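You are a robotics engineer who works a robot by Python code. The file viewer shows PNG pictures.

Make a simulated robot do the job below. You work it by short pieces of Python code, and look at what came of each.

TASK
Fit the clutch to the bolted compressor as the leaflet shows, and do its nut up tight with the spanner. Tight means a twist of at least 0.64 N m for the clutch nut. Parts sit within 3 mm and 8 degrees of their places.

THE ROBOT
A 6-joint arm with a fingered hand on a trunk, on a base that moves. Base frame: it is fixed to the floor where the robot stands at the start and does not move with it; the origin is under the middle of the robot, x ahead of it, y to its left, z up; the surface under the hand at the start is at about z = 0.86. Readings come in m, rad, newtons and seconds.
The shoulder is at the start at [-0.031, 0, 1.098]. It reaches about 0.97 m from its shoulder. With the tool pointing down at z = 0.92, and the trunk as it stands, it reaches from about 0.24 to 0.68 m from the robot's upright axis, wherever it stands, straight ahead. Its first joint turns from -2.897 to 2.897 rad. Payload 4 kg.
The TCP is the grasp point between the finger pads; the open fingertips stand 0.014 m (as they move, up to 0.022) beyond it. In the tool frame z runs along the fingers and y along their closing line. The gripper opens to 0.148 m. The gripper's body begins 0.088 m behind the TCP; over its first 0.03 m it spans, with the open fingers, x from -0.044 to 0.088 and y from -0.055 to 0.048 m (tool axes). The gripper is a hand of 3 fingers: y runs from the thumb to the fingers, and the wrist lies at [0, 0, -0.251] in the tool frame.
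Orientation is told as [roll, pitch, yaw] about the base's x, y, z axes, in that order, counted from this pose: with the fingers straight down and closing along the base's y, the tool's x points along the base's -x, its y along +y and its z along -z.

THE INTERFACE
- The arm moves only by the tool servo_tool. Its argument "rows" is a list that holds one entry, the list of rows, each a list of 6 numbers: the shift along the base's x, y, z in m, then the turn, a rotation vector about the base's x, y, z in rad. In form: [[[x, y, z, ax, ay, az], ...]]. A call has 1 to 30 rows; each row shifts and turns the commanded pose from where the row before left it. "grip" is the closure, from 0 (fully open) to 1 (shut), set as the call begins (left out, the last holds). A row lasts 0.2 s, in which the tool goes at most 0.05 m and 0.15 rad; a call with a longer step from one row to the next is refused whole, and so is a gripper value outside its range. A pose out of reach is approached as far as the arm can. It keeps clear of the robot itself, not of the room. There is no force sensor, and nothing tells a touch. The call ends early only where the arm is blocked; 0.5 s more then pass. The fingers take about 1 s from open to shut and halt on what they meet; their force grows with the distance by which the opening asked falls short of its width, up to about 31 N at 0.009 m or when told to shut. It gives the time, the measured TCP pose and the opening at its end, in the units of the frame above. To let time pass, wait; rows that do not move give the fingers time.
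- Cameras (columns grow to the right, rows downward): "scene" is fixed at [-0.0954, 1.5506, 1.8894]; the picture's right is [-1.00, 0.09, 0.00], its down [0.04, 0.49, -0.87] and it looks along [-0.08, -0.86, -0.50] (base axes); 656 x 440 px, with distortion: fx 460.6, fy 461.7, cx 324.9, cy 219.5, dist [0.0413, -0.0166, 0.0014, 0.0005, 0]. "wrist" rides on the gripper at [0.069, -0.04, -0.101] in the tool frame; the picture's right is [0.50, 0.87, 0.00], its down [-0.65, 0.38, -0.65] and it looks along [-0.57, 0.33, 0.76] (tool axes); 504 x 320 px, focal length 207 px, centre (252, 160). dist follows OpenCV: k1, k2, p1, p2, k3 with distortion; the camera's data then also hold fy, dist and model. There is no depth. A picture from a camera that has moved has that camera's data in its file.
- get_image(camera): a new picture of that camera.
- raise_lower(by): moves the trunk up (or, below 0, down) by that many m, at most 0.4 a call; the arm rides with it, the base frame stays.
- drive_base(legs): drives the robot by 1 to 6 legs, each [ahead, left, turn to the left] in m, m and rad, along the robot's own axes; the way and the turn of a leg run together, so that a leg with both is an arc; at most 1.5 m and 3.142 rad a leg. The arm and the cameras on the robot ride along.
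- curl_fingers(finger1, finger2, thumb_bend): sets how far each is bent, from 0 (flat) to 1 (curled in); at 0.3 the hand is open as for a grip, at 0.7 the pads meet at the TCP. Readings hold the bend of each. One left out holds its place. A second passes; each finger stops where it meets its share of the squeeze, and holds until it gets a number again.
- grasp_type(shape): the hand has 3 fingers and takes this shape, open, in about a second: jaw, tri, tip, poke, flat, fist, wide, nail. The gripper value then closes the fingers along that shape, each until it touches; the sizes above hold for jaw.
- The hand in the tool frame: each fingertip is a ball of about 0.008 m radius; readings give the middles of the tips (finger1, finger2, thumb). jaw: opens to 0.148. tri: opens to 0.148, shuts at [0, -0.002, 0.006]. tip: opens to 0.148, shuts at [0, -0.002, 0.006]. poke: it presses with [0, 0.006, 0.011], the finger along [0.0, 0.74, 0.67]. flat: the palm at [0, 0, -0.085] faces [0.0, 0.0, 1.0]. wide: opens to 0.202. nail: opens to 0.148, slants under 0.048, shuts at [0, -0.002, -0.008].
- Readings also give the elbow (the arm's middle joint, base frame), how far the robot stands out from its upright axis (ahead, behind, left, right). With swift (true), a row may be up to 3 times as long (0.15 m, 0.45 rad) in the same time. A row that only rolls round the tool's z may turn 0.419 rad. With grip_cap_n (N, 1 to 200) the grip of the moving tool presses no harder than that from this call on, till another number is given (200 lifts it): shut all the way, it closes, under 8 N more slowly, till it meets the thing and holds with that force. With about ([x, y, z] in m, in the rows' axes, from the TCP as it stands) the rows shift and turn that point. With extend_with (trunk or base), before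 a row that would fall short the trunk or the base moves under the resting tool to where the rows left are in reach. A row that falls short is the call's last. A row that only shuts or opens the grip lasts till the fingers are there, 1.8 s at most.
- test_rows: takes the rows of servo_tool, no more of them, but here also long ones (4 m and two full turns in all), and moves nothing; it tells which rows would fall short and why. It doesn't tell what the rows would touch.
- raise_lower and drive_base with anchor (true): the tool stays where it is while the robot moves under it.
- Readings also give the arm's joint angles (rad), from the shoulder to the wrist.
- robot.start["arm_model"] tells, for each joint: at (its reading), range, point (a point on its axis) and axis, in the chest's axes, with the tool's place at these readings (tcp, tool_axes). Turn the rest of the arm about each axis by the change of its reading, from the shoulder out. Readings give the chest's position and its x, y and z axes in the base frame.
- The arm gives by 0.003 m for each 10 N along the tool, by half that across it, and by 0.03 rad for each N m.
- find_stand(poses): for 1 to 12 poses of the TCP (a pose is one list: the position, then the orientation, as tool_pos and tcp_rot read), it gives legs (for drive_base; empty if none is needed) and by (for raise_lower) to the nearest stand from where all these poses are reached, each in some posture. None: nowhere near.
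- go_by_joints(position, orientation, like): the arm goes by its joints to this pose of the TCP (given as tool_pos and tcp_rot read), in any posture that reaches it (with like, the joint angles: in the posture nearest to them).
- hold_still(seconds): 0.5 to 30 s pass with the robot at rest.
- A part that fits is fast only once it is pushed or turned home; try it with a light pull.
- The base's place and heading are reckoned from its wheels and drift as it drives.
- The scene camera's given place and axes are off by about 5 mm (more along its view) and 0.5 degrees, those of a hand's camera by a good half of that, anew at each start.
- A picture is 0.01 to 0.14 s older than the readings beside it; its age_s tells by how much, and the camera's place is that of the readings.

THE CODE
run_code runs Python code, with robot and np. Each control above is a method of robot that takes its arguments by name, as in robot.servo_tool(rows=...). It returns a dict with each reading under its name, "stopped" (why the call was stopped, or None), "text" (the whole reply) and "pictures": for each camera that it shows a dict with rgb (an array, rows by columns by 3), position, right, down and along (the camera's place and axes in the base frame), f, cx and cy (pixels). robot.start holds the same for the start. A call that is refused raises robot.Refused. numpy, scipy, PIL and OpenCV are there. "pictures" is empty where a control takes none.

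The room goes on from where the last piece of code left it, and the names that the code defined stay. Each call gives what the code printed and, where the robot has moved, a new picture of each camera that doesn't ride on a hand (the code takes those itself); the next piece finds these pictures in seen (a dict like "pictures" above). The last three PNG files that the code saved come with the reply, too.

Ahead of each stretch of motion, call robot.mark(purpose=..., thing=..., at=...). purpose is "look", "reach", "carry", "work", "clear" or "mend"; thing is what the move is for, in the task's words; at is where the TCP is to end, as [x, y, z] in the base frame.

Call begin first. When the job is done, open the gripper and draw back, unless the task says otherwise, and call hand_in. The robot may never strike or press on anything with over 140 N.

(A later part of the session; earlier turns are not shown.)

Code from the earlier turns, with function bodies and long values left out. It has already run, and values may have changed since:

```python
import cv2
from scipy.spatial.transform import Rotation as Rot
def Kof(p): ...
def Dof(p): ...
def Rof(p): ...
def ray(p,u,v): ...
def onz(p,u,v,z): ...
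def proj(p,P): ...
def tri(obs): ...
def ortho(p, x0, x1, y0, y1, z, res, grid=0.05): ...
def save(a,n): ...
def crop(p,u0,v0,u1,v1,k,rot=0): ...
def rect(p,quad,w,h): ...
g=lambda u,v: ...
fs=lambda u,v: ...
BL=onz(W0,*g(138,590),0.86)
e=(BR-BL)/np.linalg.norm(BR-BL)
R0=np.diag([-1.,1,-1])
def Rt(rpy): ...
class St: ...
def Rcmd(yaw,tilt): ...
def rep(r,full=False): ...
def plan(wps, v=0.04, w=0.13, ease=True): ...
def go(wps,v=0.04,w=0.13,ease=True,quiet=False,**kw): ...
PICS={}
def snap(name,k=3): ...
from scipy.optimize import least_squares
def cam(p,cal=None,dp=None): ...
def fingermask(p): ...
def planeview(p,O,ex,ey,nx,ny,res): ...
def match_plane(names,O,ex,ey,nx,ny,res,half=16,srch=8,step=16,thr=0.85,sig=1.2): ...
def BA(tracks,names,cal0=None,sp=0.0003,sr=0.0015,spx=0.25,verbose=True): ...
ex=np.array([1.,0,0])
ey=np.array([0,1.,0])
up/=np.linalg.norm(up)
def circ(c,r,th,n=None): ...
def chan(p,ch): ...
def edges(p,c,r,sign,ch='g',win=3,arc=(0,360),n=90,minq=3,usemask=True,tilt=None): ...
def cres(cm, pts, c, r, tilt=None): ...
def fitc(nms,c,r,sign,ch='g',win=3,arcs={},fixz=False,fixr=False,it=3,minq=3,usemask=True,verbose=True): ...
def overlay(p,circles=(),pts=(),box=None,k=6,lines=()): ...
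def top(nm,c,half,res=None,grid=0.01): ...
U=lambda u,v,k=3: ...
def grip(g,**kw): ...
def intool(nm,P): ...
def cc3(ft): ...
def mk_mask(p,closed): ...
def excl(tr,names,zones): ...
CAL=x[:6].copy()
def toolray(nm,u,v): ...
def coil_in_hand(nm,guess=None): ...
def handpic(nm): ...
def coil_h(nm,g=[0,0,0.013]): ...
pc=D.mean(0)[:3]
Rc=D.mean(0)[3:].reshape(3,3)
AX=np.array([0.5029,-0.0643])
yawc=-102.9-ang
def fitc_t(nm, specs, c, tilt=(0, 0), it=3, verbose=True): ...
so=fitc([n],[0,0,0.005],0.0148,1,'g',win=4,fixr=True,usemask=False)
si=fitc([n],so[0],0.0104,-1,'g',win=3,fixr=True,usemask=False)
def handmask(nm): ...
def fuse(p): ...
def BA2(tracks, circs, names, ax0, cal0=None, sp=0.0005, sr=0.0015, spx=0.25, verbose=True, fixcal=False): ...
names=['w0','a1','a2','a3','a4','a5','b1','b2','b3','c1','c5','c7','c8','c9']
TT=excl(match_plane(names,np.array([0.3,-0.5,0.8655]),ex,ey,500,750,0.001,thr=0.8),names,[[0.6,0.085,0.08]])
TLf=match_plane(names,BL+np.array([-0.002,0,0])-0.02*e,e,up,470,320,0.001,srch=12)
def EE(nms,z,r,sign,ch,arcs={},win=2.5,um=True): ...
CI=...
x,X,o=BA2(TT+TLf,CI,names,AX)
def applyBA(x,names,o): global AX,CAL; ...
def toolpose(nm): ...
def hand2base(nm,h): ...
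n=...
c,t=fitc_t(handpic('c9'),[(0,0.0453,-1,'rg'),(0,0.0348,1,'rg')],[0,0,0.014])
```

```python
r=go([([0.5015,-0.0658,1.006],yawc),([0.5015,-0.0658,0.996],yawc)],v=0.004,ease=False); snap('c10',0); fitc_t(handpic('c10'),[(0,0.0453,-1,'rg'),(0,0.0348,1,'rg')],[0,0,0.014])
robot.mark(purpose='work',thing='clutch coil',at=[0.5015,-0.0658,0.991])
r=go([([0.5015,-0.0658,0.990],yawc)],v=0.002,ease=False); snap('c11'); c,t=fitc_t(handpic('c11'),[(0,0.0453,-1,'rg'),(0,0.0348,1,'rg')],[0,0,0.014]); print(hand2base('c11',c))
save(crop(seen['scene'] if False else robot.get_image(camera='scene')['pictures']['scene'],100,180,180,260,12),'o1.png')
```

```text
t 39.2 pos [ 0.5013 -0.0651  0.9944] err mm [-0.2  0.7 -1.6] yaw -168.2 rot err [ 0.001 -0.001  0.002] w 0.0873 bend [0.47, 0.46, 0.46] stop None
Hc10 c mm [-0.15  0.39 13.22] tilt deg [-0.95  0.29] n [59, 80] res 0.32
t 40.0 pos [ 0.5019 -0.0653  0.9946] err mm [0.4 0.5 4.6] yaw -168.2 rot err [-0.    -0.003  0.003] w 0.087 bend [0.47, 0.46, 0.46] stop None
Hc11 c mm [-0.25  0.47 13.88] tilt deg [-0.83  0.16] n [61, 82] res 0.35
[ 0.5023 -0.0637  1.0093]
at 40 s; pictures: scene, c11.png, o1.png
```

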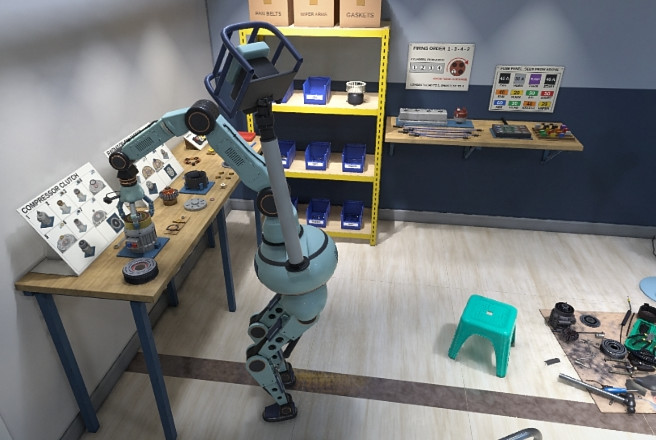

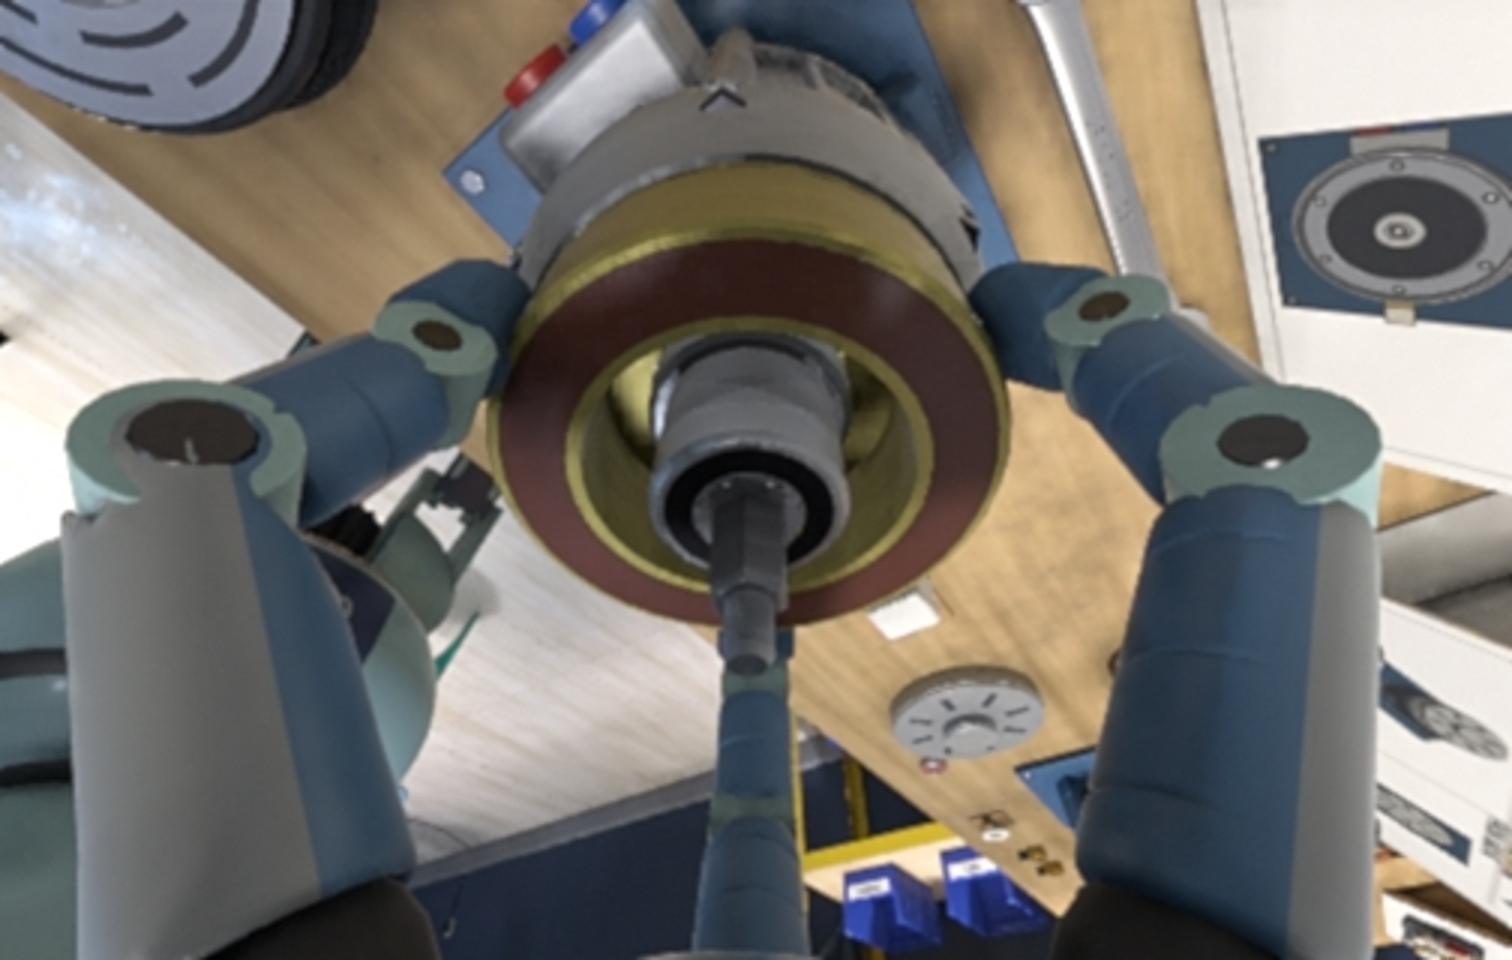

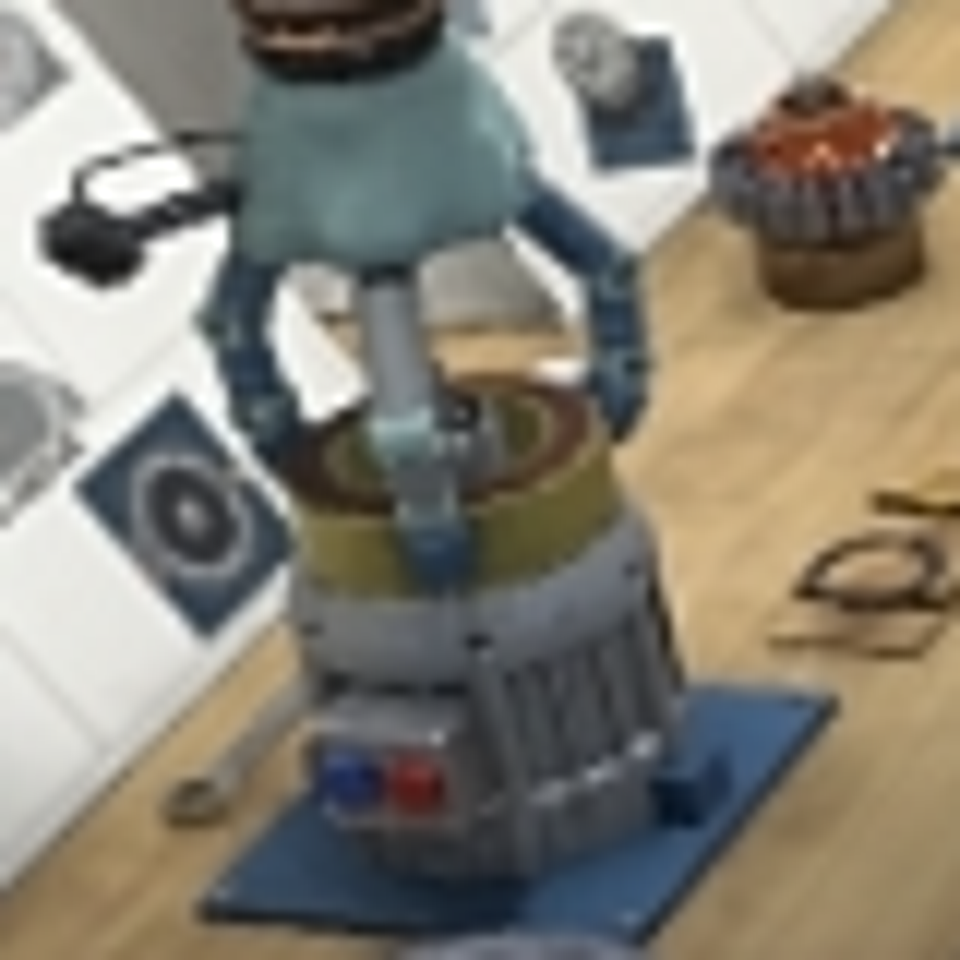

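```python
def seal_h(nm,z,arc=(-90,170)):
    n=handpic(nm); a=fitc([n],[0,0,z],0.0149,1,'g',win=4,fixr=True,usemask=False,verbose=False,arcs={n:arc}); 
    # height of the seal if it lies on the tool's axis
    o=cam(PICS[n])['position']; d=a[0]-o; t=-(o[:2]@d[:2])/(d[:2]@d[:2]); return np.round(a[0]*1000,2),round((o+t*d)[2]*1000,2)
print(seal_h('c10',0.022),seal_h('c11',0.022))
r=go([([0.5015,-0.0658,1.000],yawc)],v=0.004,ease=False); snap('c12'); print(seal_h('c12',0.019)); c,t=fitc_t(handpic('c12'),[(0,0.0453,-1,'rg'),(0,0.0348,1,'rg')],[0,0,0.014])
```

```text
(array([-1.11, -0.67, 22.39]), np.float64(21.04)) (array([-1.22, -0.29, 23.35]), np.float64(22.12))
t 40.9 pos [ 0.5003 -0.0649  0.9978] err mm [-1.2  0.9 -2.2] yaw -168.2 rot err [0.001 0.002 0.008] w 0.0871 bend [0.46, 0.46, 0.46] stop None
(array([-1.28, -0.44, 19.83]), np.float64(18.41))
Hc12 c mm [-0.37  0.29 13.44] tilt deg [-1.13  0.84] n [67, 79] res 0.36
at 41 s; pictures: scene, c12.png
```

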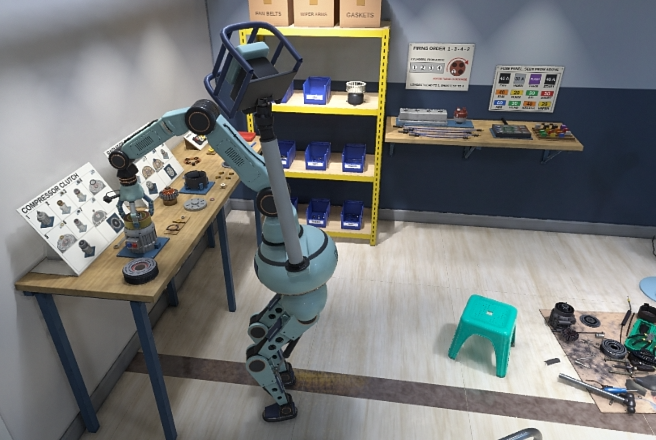

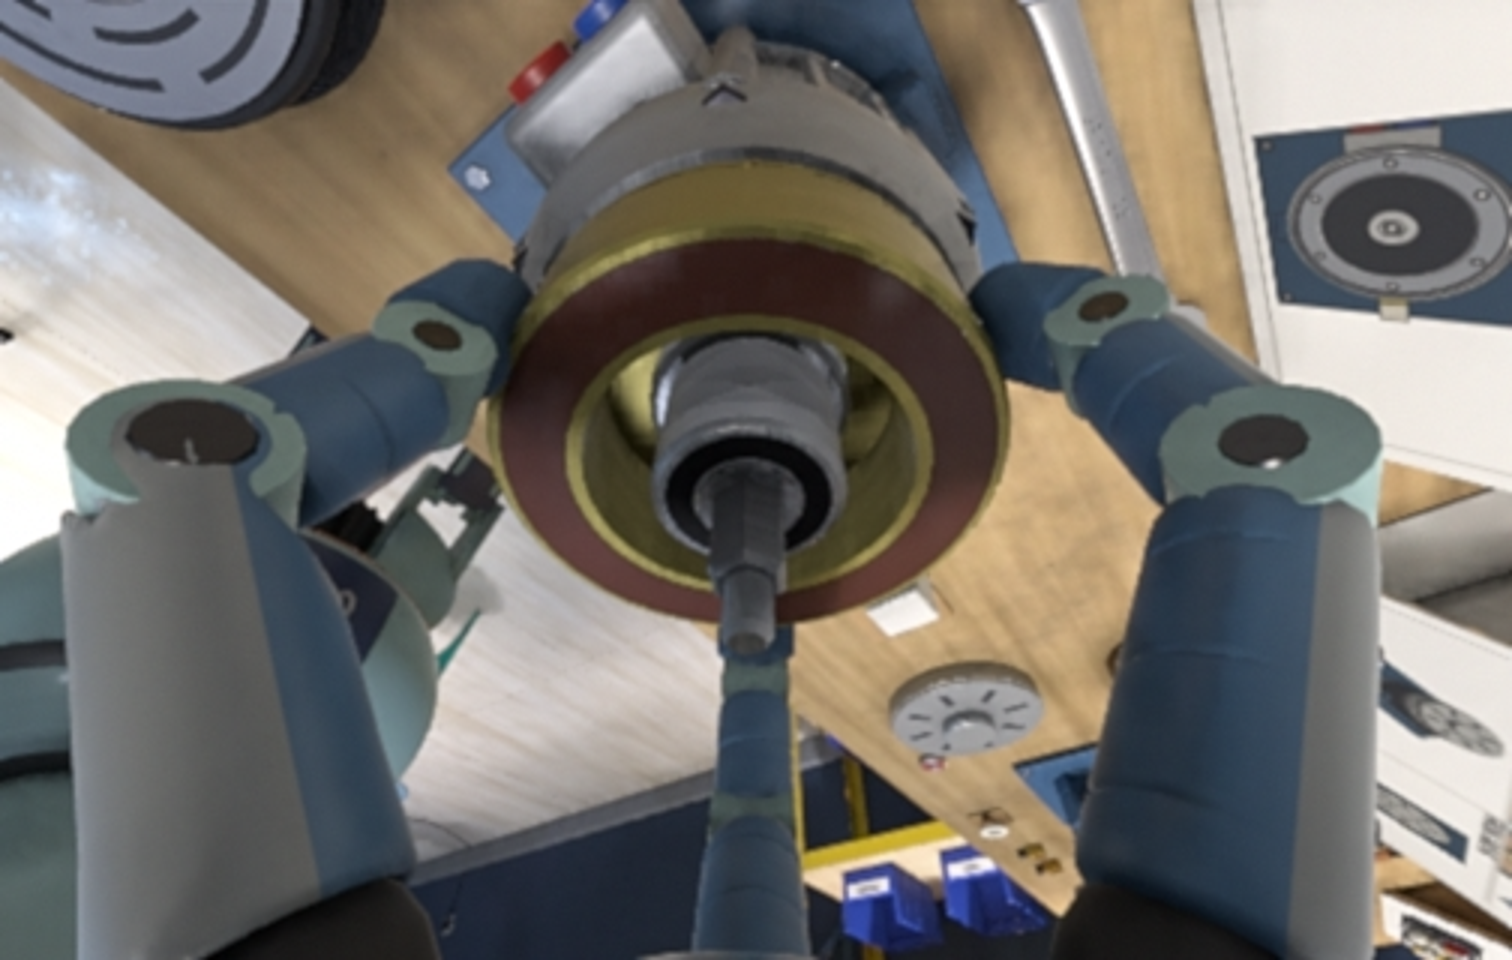

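```python
r=go([([0.5015,-0.0658,0.987],yawc)],v=0.004,ease=False); snap('c13',0); print(seal_h('c13',0.022)); c,t=fitc_t(handpic('c13'),[(0,0.0453,-1,'rg'),(0,0.0348,1,'rg')],[0,0,0.014])
pt=fitc(['w0','b2','b3','c8','c9'],[0.464,0.1183,0.900],0.057,-1,'g',win=6,usemask=False)
pt=fitc(['w0','b2','b3','c8','c9'],pt[0],pt[1],-1,'g',win=3,usemask=False)
pr=fitc(['w0','b3'],[0.464,0.1183,0.896],0.0269,-1,'rg',win=3,usemask=False)
pb=fitc(['b3'],pr[0],0.018,1,'g',win=3,usemask=False,fixz=True)
save(overlay(PICS['b3'],[pt[:2],pr[:2],pb[:2],(np.r_[pt[0][:2],0.865],pt[1]+0.002)],box=(30,0,180,100),k=9),'o1.png')
save(overlay(PICS['c9'],[pt[:2],pr[:2],pb[:2],(np.r_[pt[0][:2],0.865],pt[1]+0.002)],box=(0,0,150,60),k=9),'o2.png')
save(overlay(PICS['a1'],[pt[:2],pr[:2],pb[:2],(np.r_[pt[0][:2],0.865],pt[1]+0.002)],box=(350,30,460,120),k=9),'o3.png')
```

```text
t 42.1 pos [ 0.5009 -0.0649  0.9937] err mm [-0.6  0.9  6.7] yaw -168.2 rot err [-0.002 -0.001  0.007] w 0.0867 bend [0.46, 0.46, 0.46] stop None
(array([-1.36, -0.16, 23.75]), np.float64(22.46))
Hc13 c mm [-0.43  0.61 14.16] tilt deg [-0.97  0.06] n [67, 78] res 0.39
c [0.4643 0.118  0.9024] r 0.0558 {'w0': (56, 0.2), 'b2': (30, 0.11), 'b3': (63, 0.32), 'c8': (28, 0.12), 'c9': (28, 0.66)}
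c [0.4643 0.118  0.9023] r 0.0558 {'w0': (56, 0.19), 'b2': (30, 0.1), 'b3': (63, 0.31), 'c8': (28, 0.11), 'c9': (28, 0.65)}
c [0.4635 0.1193 0.8957] r 0.0271 {'w0': (90, 0.85), 'b3': (90, 0.11)}
c [0.4637 0.1194 0.8957] r 0.0183 {'b3': (90, 0.0)}
at 42 s; pictures: scene, o1.png, o2.png, o3.png
```

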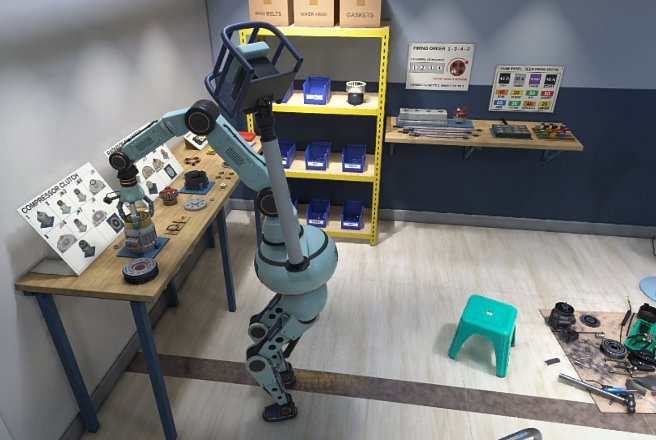

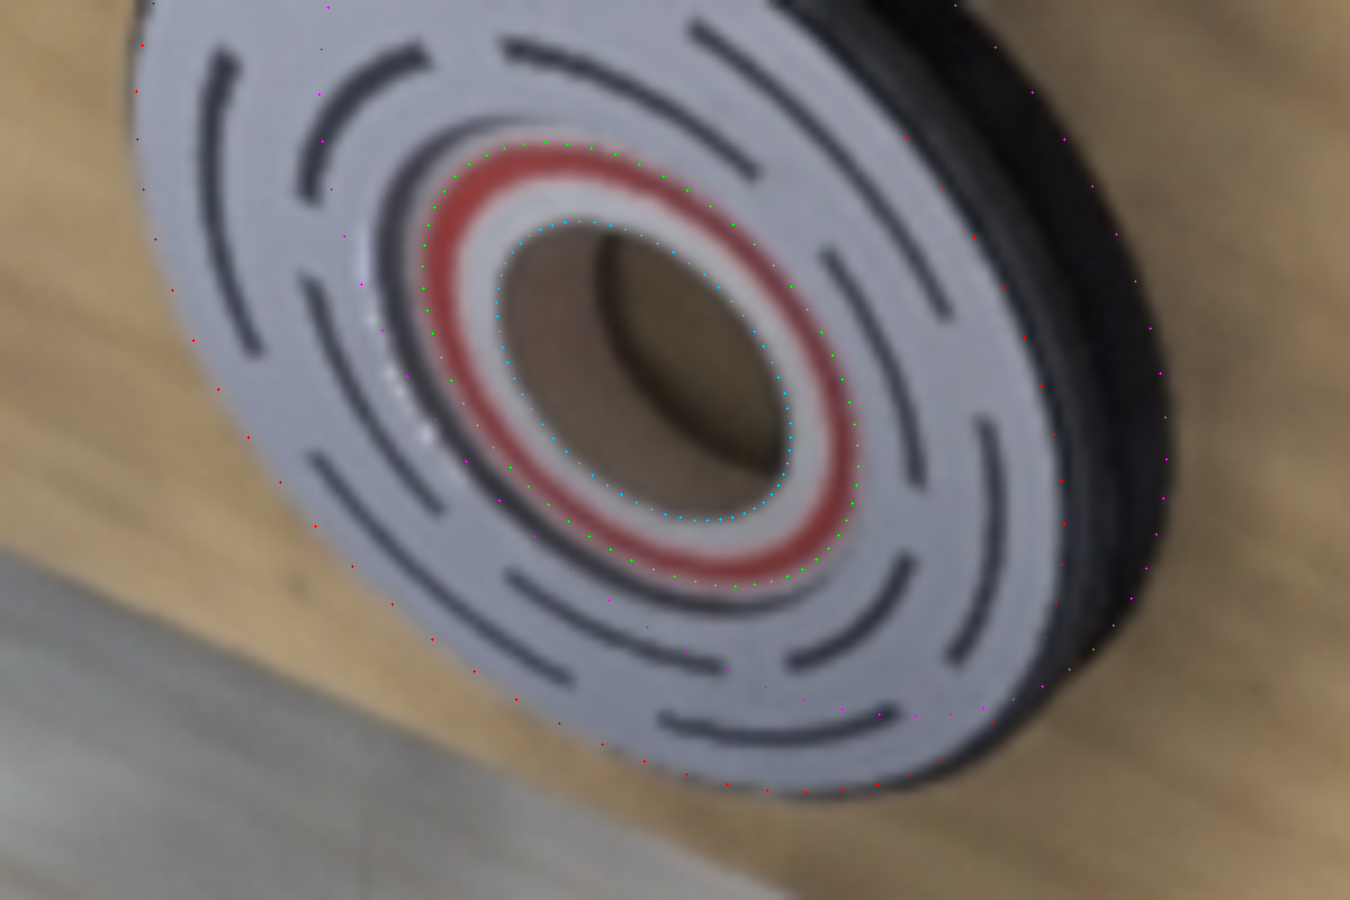

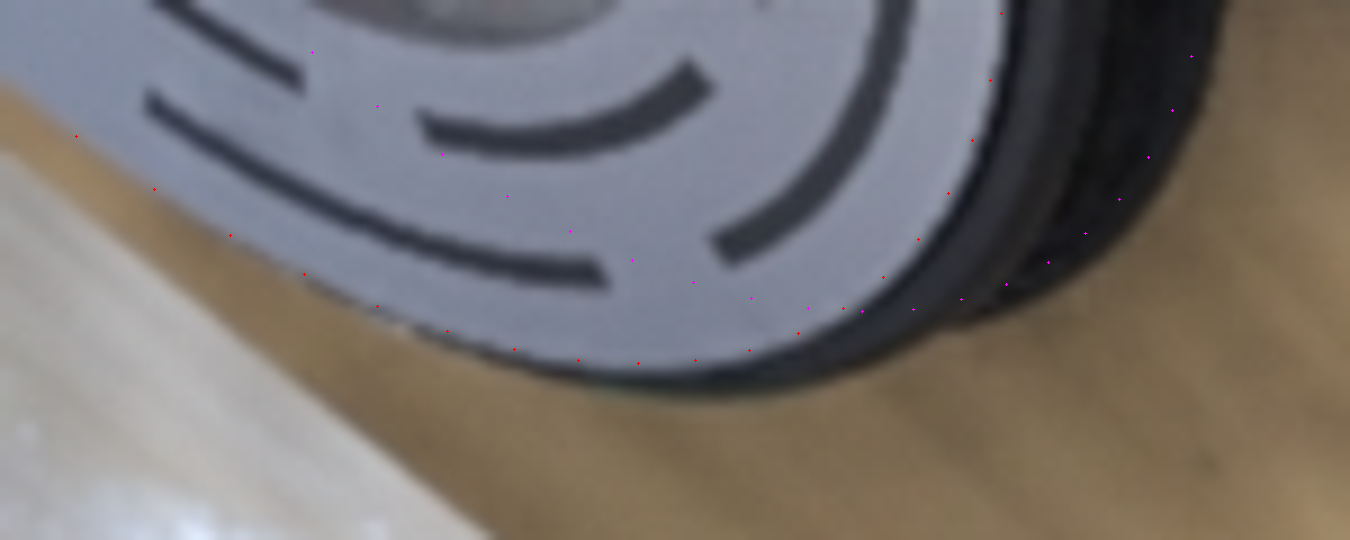

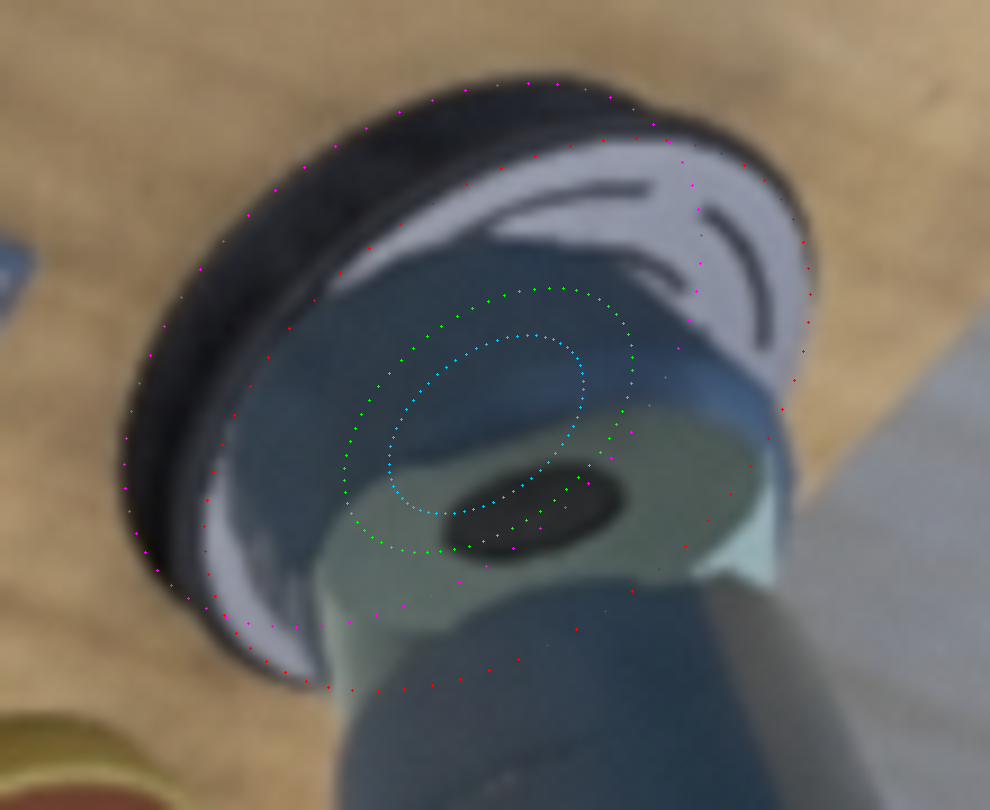

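```python
robot.mark(purpose='clear',thing='clutch coil',at=[0.5015,-0.0658,1.075])
r=go([([0.5015,-0.0658,0.995],yawc)],v=0.003,ease=False,grip=0.1)
r=go([([0.5015,-0.0658,1.078],yawc)],grip=0.0); snap('d0')
robot.mark(purpose='reach',thing='pulley',at=[0.4641,0.1185,0.884])
r=go([([0.485,0.02,1.085],yawc),([0.467,0.105,1.04],yawc),([0.4641,0.1185,0.96],yawc)]); snap('d1')
pt=fitc(['d1'],pt[0],pt[1],-1,'g',win=4,usemask=False,fixz=True)
pb=fitc(['b3','d1'],pb[0],0.018,1,'g',win=4,usemask=False)
```

```text
t 43.6 pos [ 0.5016 -0.0652  0.9945] err mm [ 0.1  0.6 -0.5] yaw -168.2 rot err [ 0.003 -0.001  0.003] w 0.1338 bend [0.34, 0.34, 0.34] stop None
t 44.7 pos [ 0.501  -0.0643  1.0783] err mm [-0.5  1.5  0.3] yaw -168.2 rot err [ 0.003 -0.001  0.003] w 0.1466 bend [0.29, 0.3, 0.31] stop None
t 47.0 pos [0.4644 0.1199 0.9595] err mm [ 0.3  1.4 -0.5] yaw -168.2 rot err [ 0.003 -0.001  0.003] w 0.1466 bend [0.29, 0.3, 0.31] stop None
c [0.4656 0.1179 0.9023] r 0.0561 {'d1': (85, 0.1)}
c [0.4657 0.1181 0.8977] r 0.0181 {'b3': (90, 0.69), 'd1': (90, 0.11)}
at 47 s; pictures: scene, d0.png, d1.png
```

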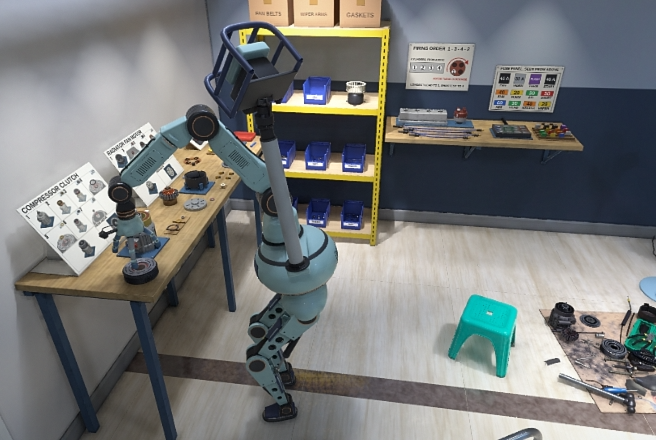

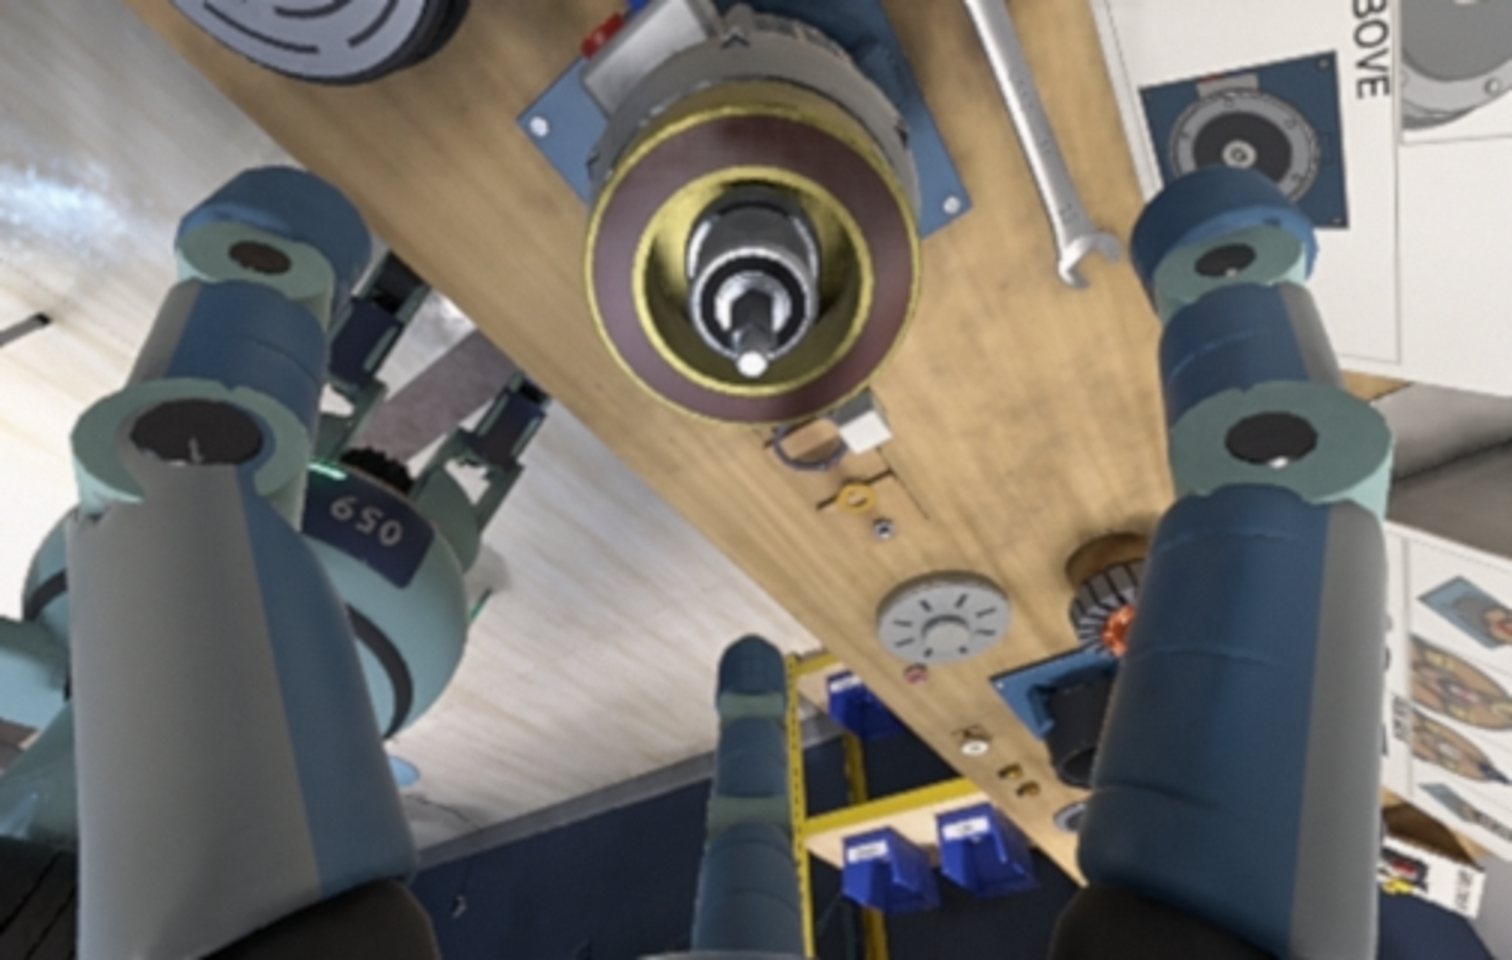

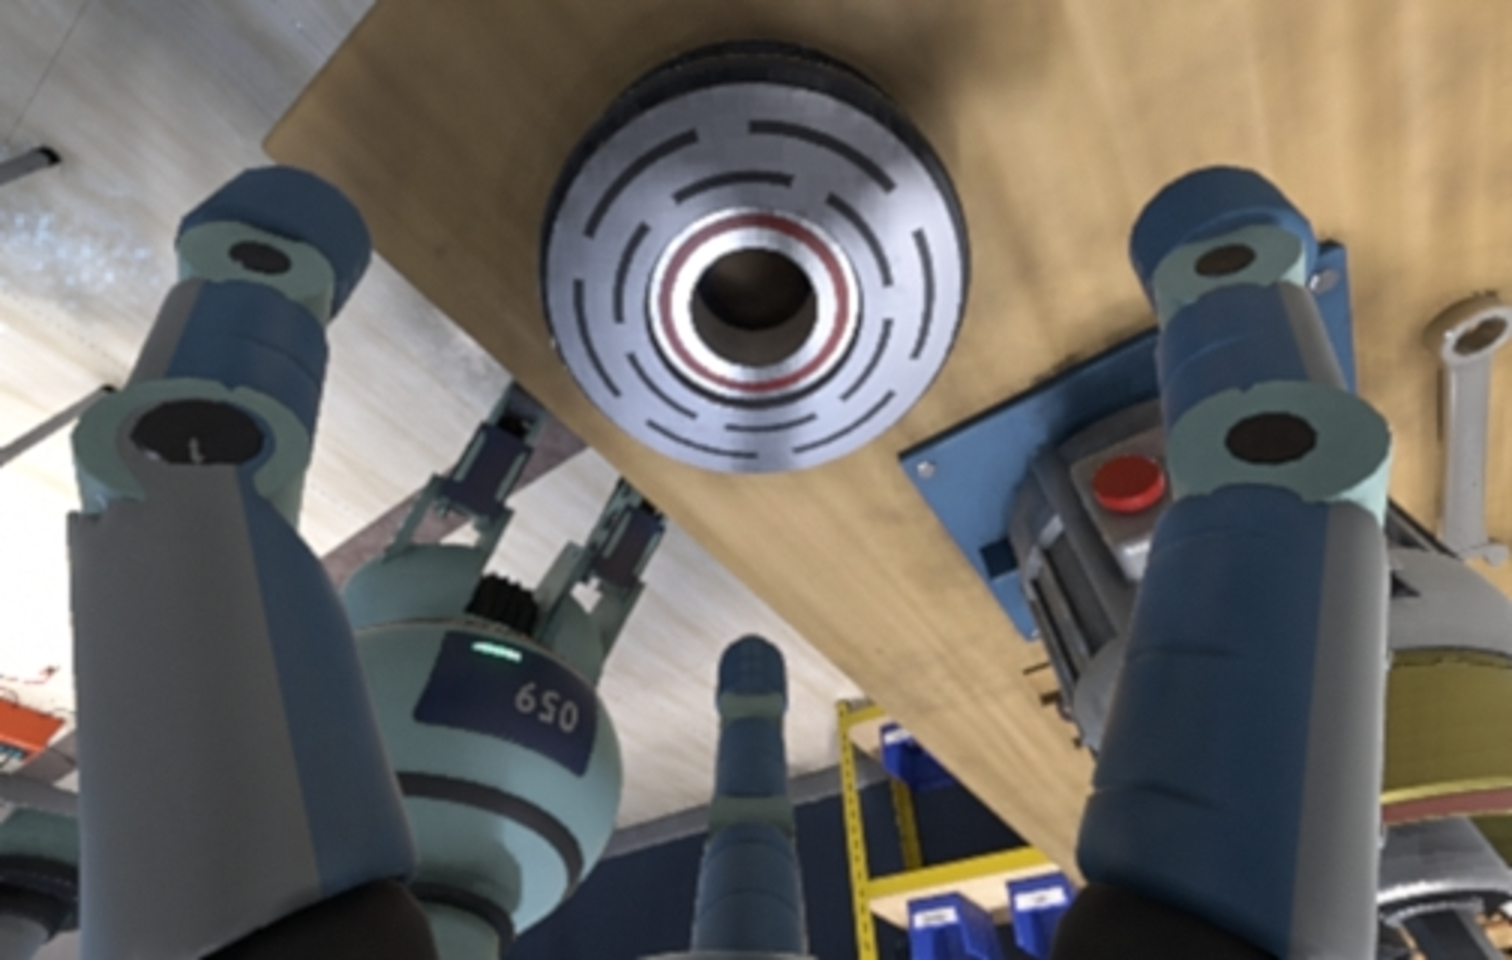

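```python
fuse(PICS['d0']);fuse(PICS['d1'])
cc=fitc(['d0'],np.r_[AX,1.008],0.0453,-1,'rg',win=3,fixr=True,usemask=False)
Pp=onz(cam(PICS['d0']),*U(865,432),0.9965);d=Pp-cc[0];print('plug',np.degrees(np.arctan2(d[1],d[0])),np.hypot(*d[:2]))
r=go([([0.465,0.117,0.884],yawc)],v=0.03)
r=grip(1.0); snap('d2')
PS=[(0,0.0561,-1,'g'),(-0.0046,0.0181,1,'g')]
c,t=fitc_t(handpic('d2'),PS,[0,0,0.018])
robot.mark(purpose='carry',thing='pulley',at=[0.5015,-0.0658,0.998])
r=go([([0.465,0.117,0.902],yawc)],v=0.006,ease=False); snap('d3'); print(r['fingertips'])
c,t=fitc_t(handpic('d3'),PS,c)
```

```text
c [ 0.5023 -0.064   1.0088] r 0.0453 {'d0': (34, 0.2)}
plug -103.05608893553291 0.0714481766612942
t 48.4 pos [0.4649 0.1185 0.8829] err mm [-0.1  1.5 -1.1] yaw -168.2 rot err [ 0.003 -0.001  0.003] w 0.1466 bend [0.29, 0.3, 0.31] stop None
t 50.5 pos [0.4647 0.1181 0.8824] err mm [-0.3  1.1 -1.6] yaw -168.2 rot err [ 0.004 -0.001  0.005] w 0.1107 bend [0.4, 0.4, 0.4] stop None
[[0.0538, 0.0322, 0.0055], [-0.0546, 0.0328, 0.0053], [0.0, -0.0652, 0.0059]]
Hd2 c mm [ 1.35  0.07 19.03] tilt deg [-0.33  0.52] n [68, 85] res 0.3
t 51.5 pos [0.4647 0.1172 0.9014] err mm [-0.3  0.2 -0.6] yaw -168.2 rot err [ 0.003 -0.001  0.003] w 0.11 bend [0.4, 0.4, 0.4] stop None
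[[0.0538, 0.0322, 0.0055], [-0.0546, 0.0328, 0.0053], [0.0, -0.0652, 0.0059]]
Hd3 c mm [ 1.34  0.08 18.99] tilt deg [0.04 0.09] n [66, 57] res 0.21
at 51 s; pictures: scene, d2.png, d3.png
```

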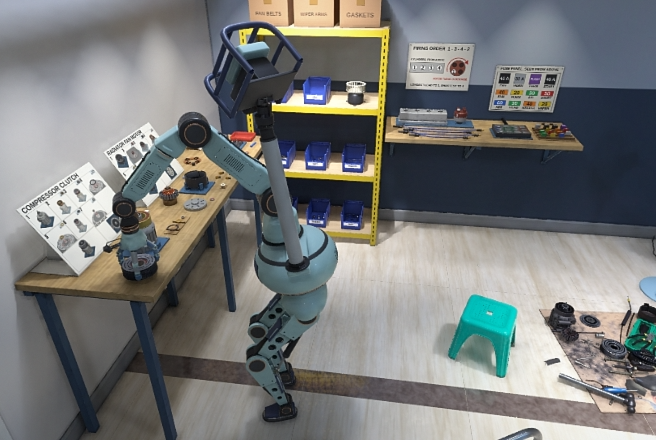

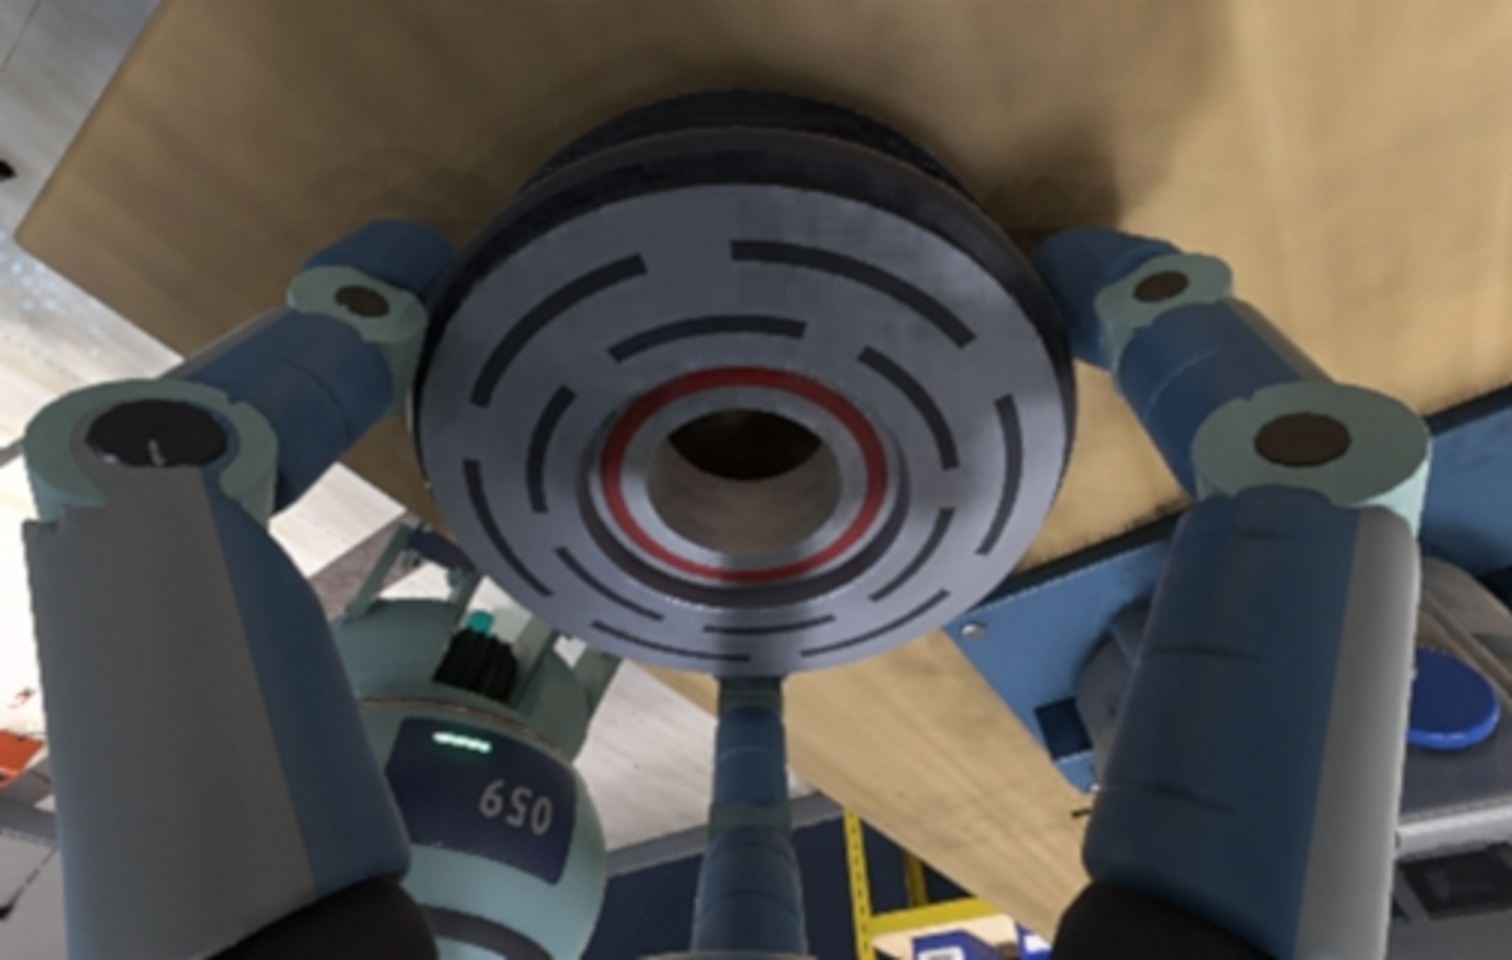

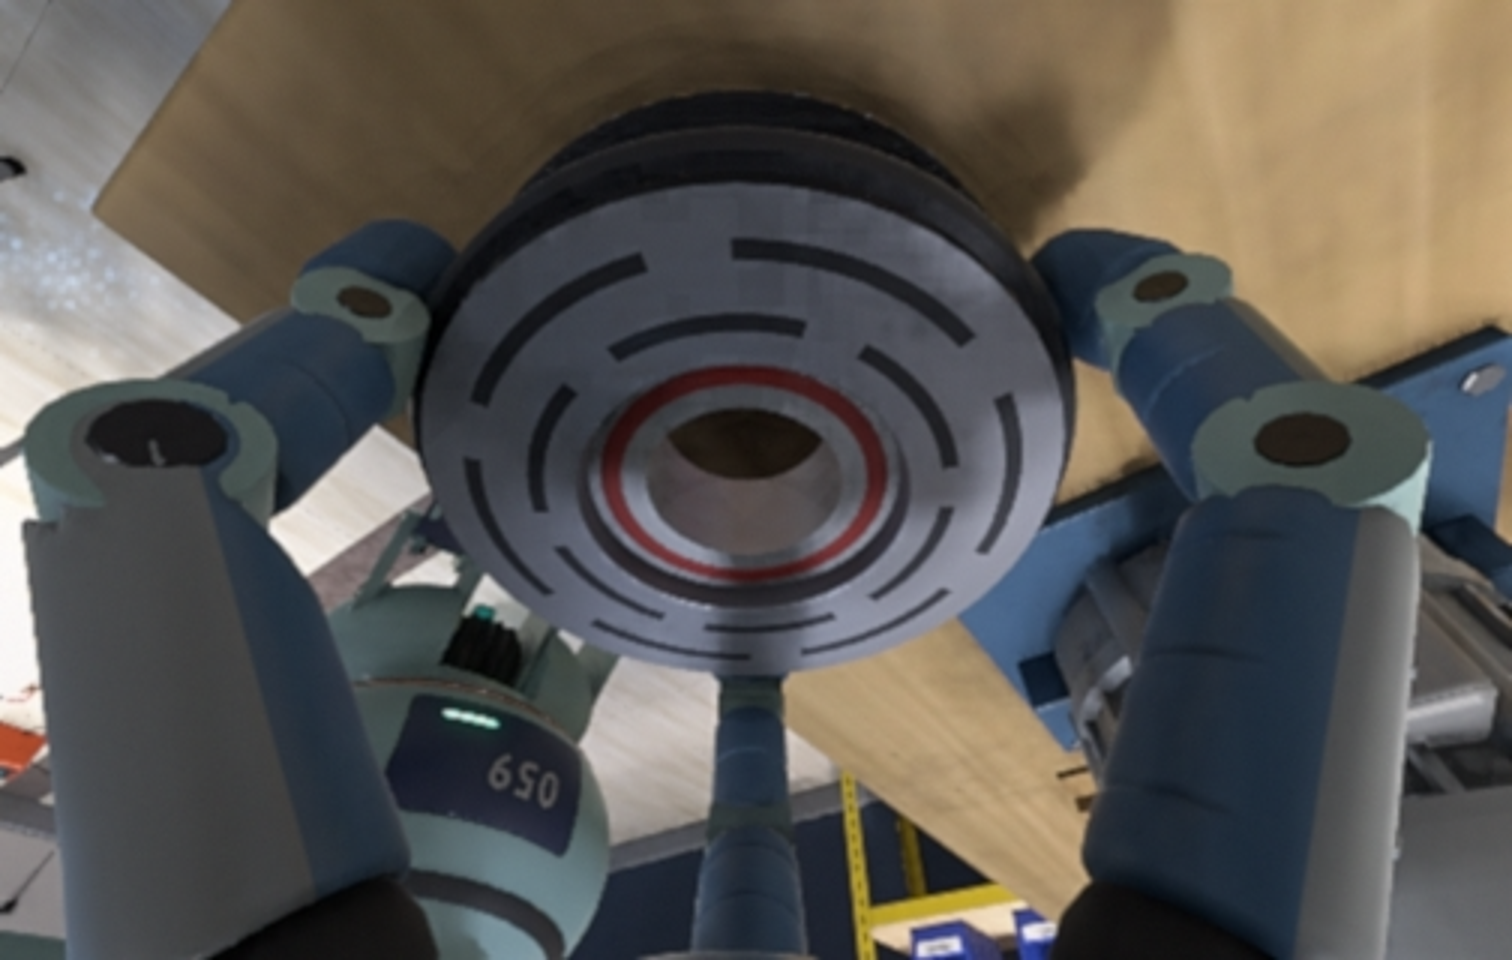

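```python
r=go([([0.465,0.117,0.98],yawc),([0.470,0.095,1.045],yawc)],v=0.018); snap('d4',0); c4,t=fitc_t(handpic('d4'),PS,c)
if r['width']>0.105 and abs(c4[2]-c[2])<0.001:
    r=go([([0.478,0.06,1.075],yawc),([0.5035,-0.065,1.075],yawc),([0.5035,-0.065,1.042],yawc)],v=0.018); snap('d5'); c,t=fitc_t(handpic('d5'),PS,c)
```

```text
t 53.8 pos [0.471  0.097  1.0449] err mm [ 1.   2.  -0.1] yaw -168.2 rot err [ 0.003 -0.001  0.003] w 0.11 bend [0.4, 0.4, 0.41] stop None
Hd4 c mm [ 1.17  0.32 18.9 ] tilt deg [ 0.06 -0.08] n [71, 66] res 0.2
t 57.2 pos [ 0.5033 -0.0657  1.041 ] err mm [-0.2 -0.7 -1. ] yaw -168.2 rot err [ 0.003 -0.001  0.003] w 0.1097 bend [0.4, 0.4, 0.41] stop None
Hd5 c mm [ 1.08  0.3  18.45] tilt deg [-0.14  0.26] n [57, 61] res 0.26
at 57 s; pictures: scene, d5.png
```

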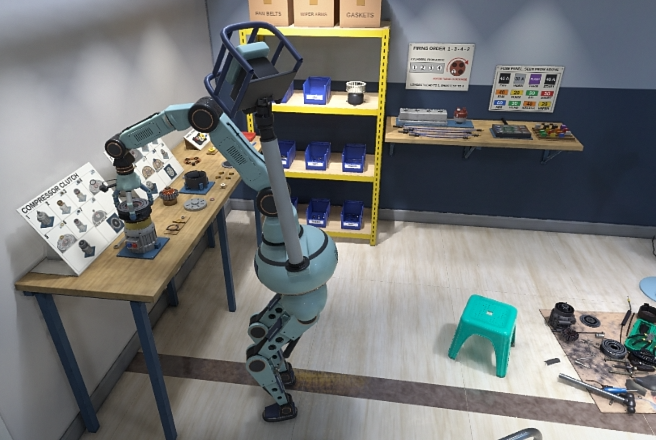

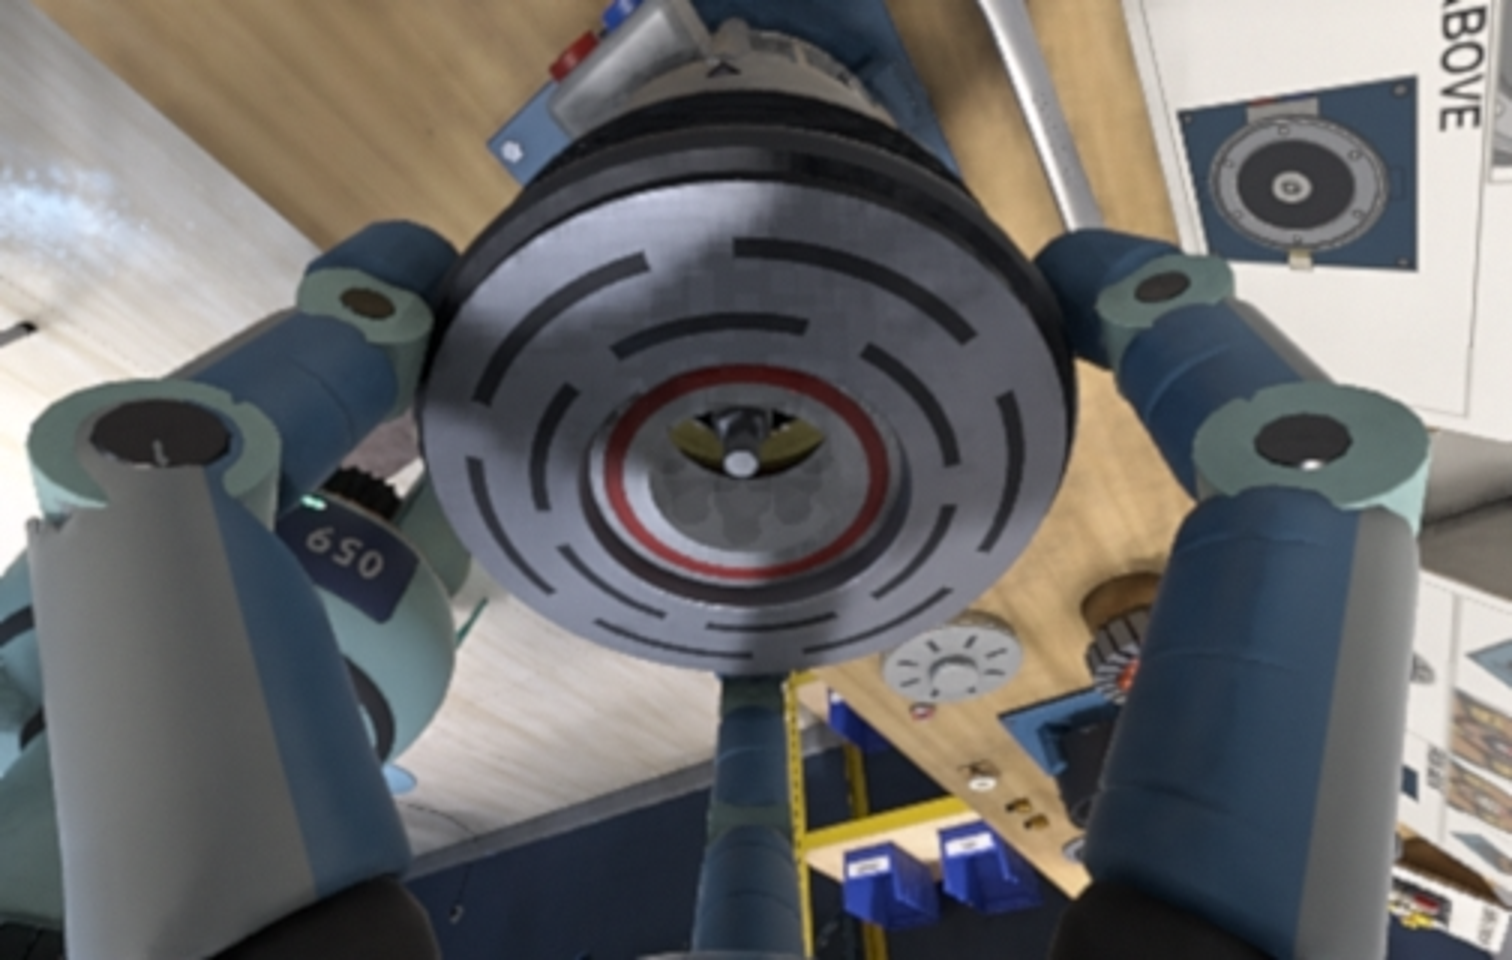

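```python
Xl=X[len(TT):]; 
def planefit(P):
    k=np.ones(len(P),bool)
    for i in range(6):
        m=P[k].mean(0); n_=np.linalg.svd(P[k]-m)[2][2]; d=(P-m)@n_; k=np.abs(d)<max(2.5*np.median(np.abs(d[k]))*1.48,0.0004)
    return m,n_,k.sum()
LM,LN,k=planefit(Xl);print(LM,LN,k)
ZT=0.8648
Lex=e-LN*(e@LN);Lex/=np.linalg.norm(Lex);Lup=np.cross(LN,Lex);Lup*=np.sign(Lup[2]);LO=BL-0.02*e;LO=LO-LN*((LO-LM)@LN)
REFS=['a1','a2','a3','b1','b2','b3','c7']
def locate(nm,refs=None,verbose=True,sp=0.0005,sr=0.0015,zones=[[0.6,0.085,0.08],[0.464,0.118,0.1],[0.502,-0.064,0.11]],planes=None):
    refs=refs or REFS; p=PICS[nm]; fuse(p); p['dp']=np.zeros(6); PP=[];UV=[]
    for (O,a,b,nx,ny,nr) in planes or ((np.array([0.3,-0.5,ZT]),ex,ey,450,750,np.array([0,0,1.])),(LO,Lex,Lup,470,320,LN)):
        for t in match_plane(refs+[nm],O,a,b,nx,ny,0.001,thr=0.82,step=12):
            if nm not in t: continue
            ob=[(cam(PICS[n]),*t[n]) for n in t if n!=nm]
            Q=np.array([c_['position']+ray(c_,u,v)*((O-c_['position'])@nr)/(ray(c_,u,v)@nr) for c_,u,v in ob])
            if len(Q)<2 or np.abs(Q-Q.mean(0)).max()>0.0007: continue
            PP.append(Q.mean(0));UV.append(t[nm])
    PP=np.array(PP);UV=np.array(UV)
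    def fun(d):
        e_=(proj(cam(p,dp=d),PP)-UV)/0.2; nr=np.linalg.norm(e_,axis=1)[:,None]
        return np.r_[(0.5*e_*np.sqrt(4*np.log1p((nr/2)**2)/np.maximum(nr**2,1e-12))).ravel(),d/([sp]*3+[sr]*3)]
    s=least_squares(fun,np.zeros(6),x_scale=0.001); p['dp']=s.x
    sd=np.sqrt(np.diag(np.linalg.inv(s.jac.T@s.jac))); T,Rw=toolpose(nm)
    if verbose: print(nm,'n',len(PP),'med',round(float(np.median(np.linalg.norm(proj(cam(p),PP)-UV,axis=1))),2),'dp',np.round(s.x*1000,2),'sd',np.round(sd*1000,2),'TCP',T,'-cmd',np.round((T-p['cmd'][0])*1000,2))
    return T,Rw
def pulleymask():
    m=np.zeros((320,504),np.uint8)
    cv2.fillPoly(m,[np.array([[5,320],[5,130],[95,85],[130,70],[160,72],[200,35],[250,26],[305,40],[345,74],[412,82],[480,130],[478,320],[350,320],[395,170],[362,130],[335,200],[268,228],[272,320],[226,320],[236,228],[160,195],[135,140],[100,180],[145,320]])],1); return m>0
PICS['d5']['mask']=pulleymask()
locate('d0'); locate('d5')
print('pulley - axis',(hand2base('d5',c)[:2]-AX)*1000)
cA={n:cam(PICS[n]) for n in ['a2','a3','c8','d0','d5']}
tip=fitc(['a2','a3','c8','d0'],np.r_[AX,1.0425],0.003,-1,'g',win=2,usemask=False)
t5=fitc(['d5'],tip[0],tip[1],-1,'g',win=3,usemask=False,fixz=True); print((hand2base('d5',c)-t5[0])*1000)
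```

```text
[ 0.7195 -0.1079  1.0069] [ 0.8442 -0.1942 -0.4996] 289
d0 n 98 med 0.08 dp [ 0.29  0.   -0.01 -0.53 -0.86 -1.1 ] sd [0.29 0.26 0.27 0.87 1.18 0.62] TCP [ 0.5017 -0.064   1.0777] -cmd [ 0.2   1.8  -0.33]
d5 n 28 med 0.26 dp [ 0.15 -0.24  0.24 -1.05  0.09 -0.61] sd [0.28 0.3  0.37 1.09 1.21 0.97] TCP [ 0.5041 -0.0647  1.041 ] -cmd [ 0.61  0.29 -1.01]
pulley - axis [ 0.8678 -0.8725]
c [ 0.5023 -0.0644  1.0475] r 0.0032 {'a2': (90, 0.21), 'a3': (90, 0.11), 'c8': (90, 0.19), 'd0': (90, 0.1)}
c [ 0.5024 -0.0643  1.0475] r 0.0032 {'d5': (90, 0.1)}
[ 0.6815 -0.9148 11.9413]
at 57 s; pictures: none, as the robot has not moved
```

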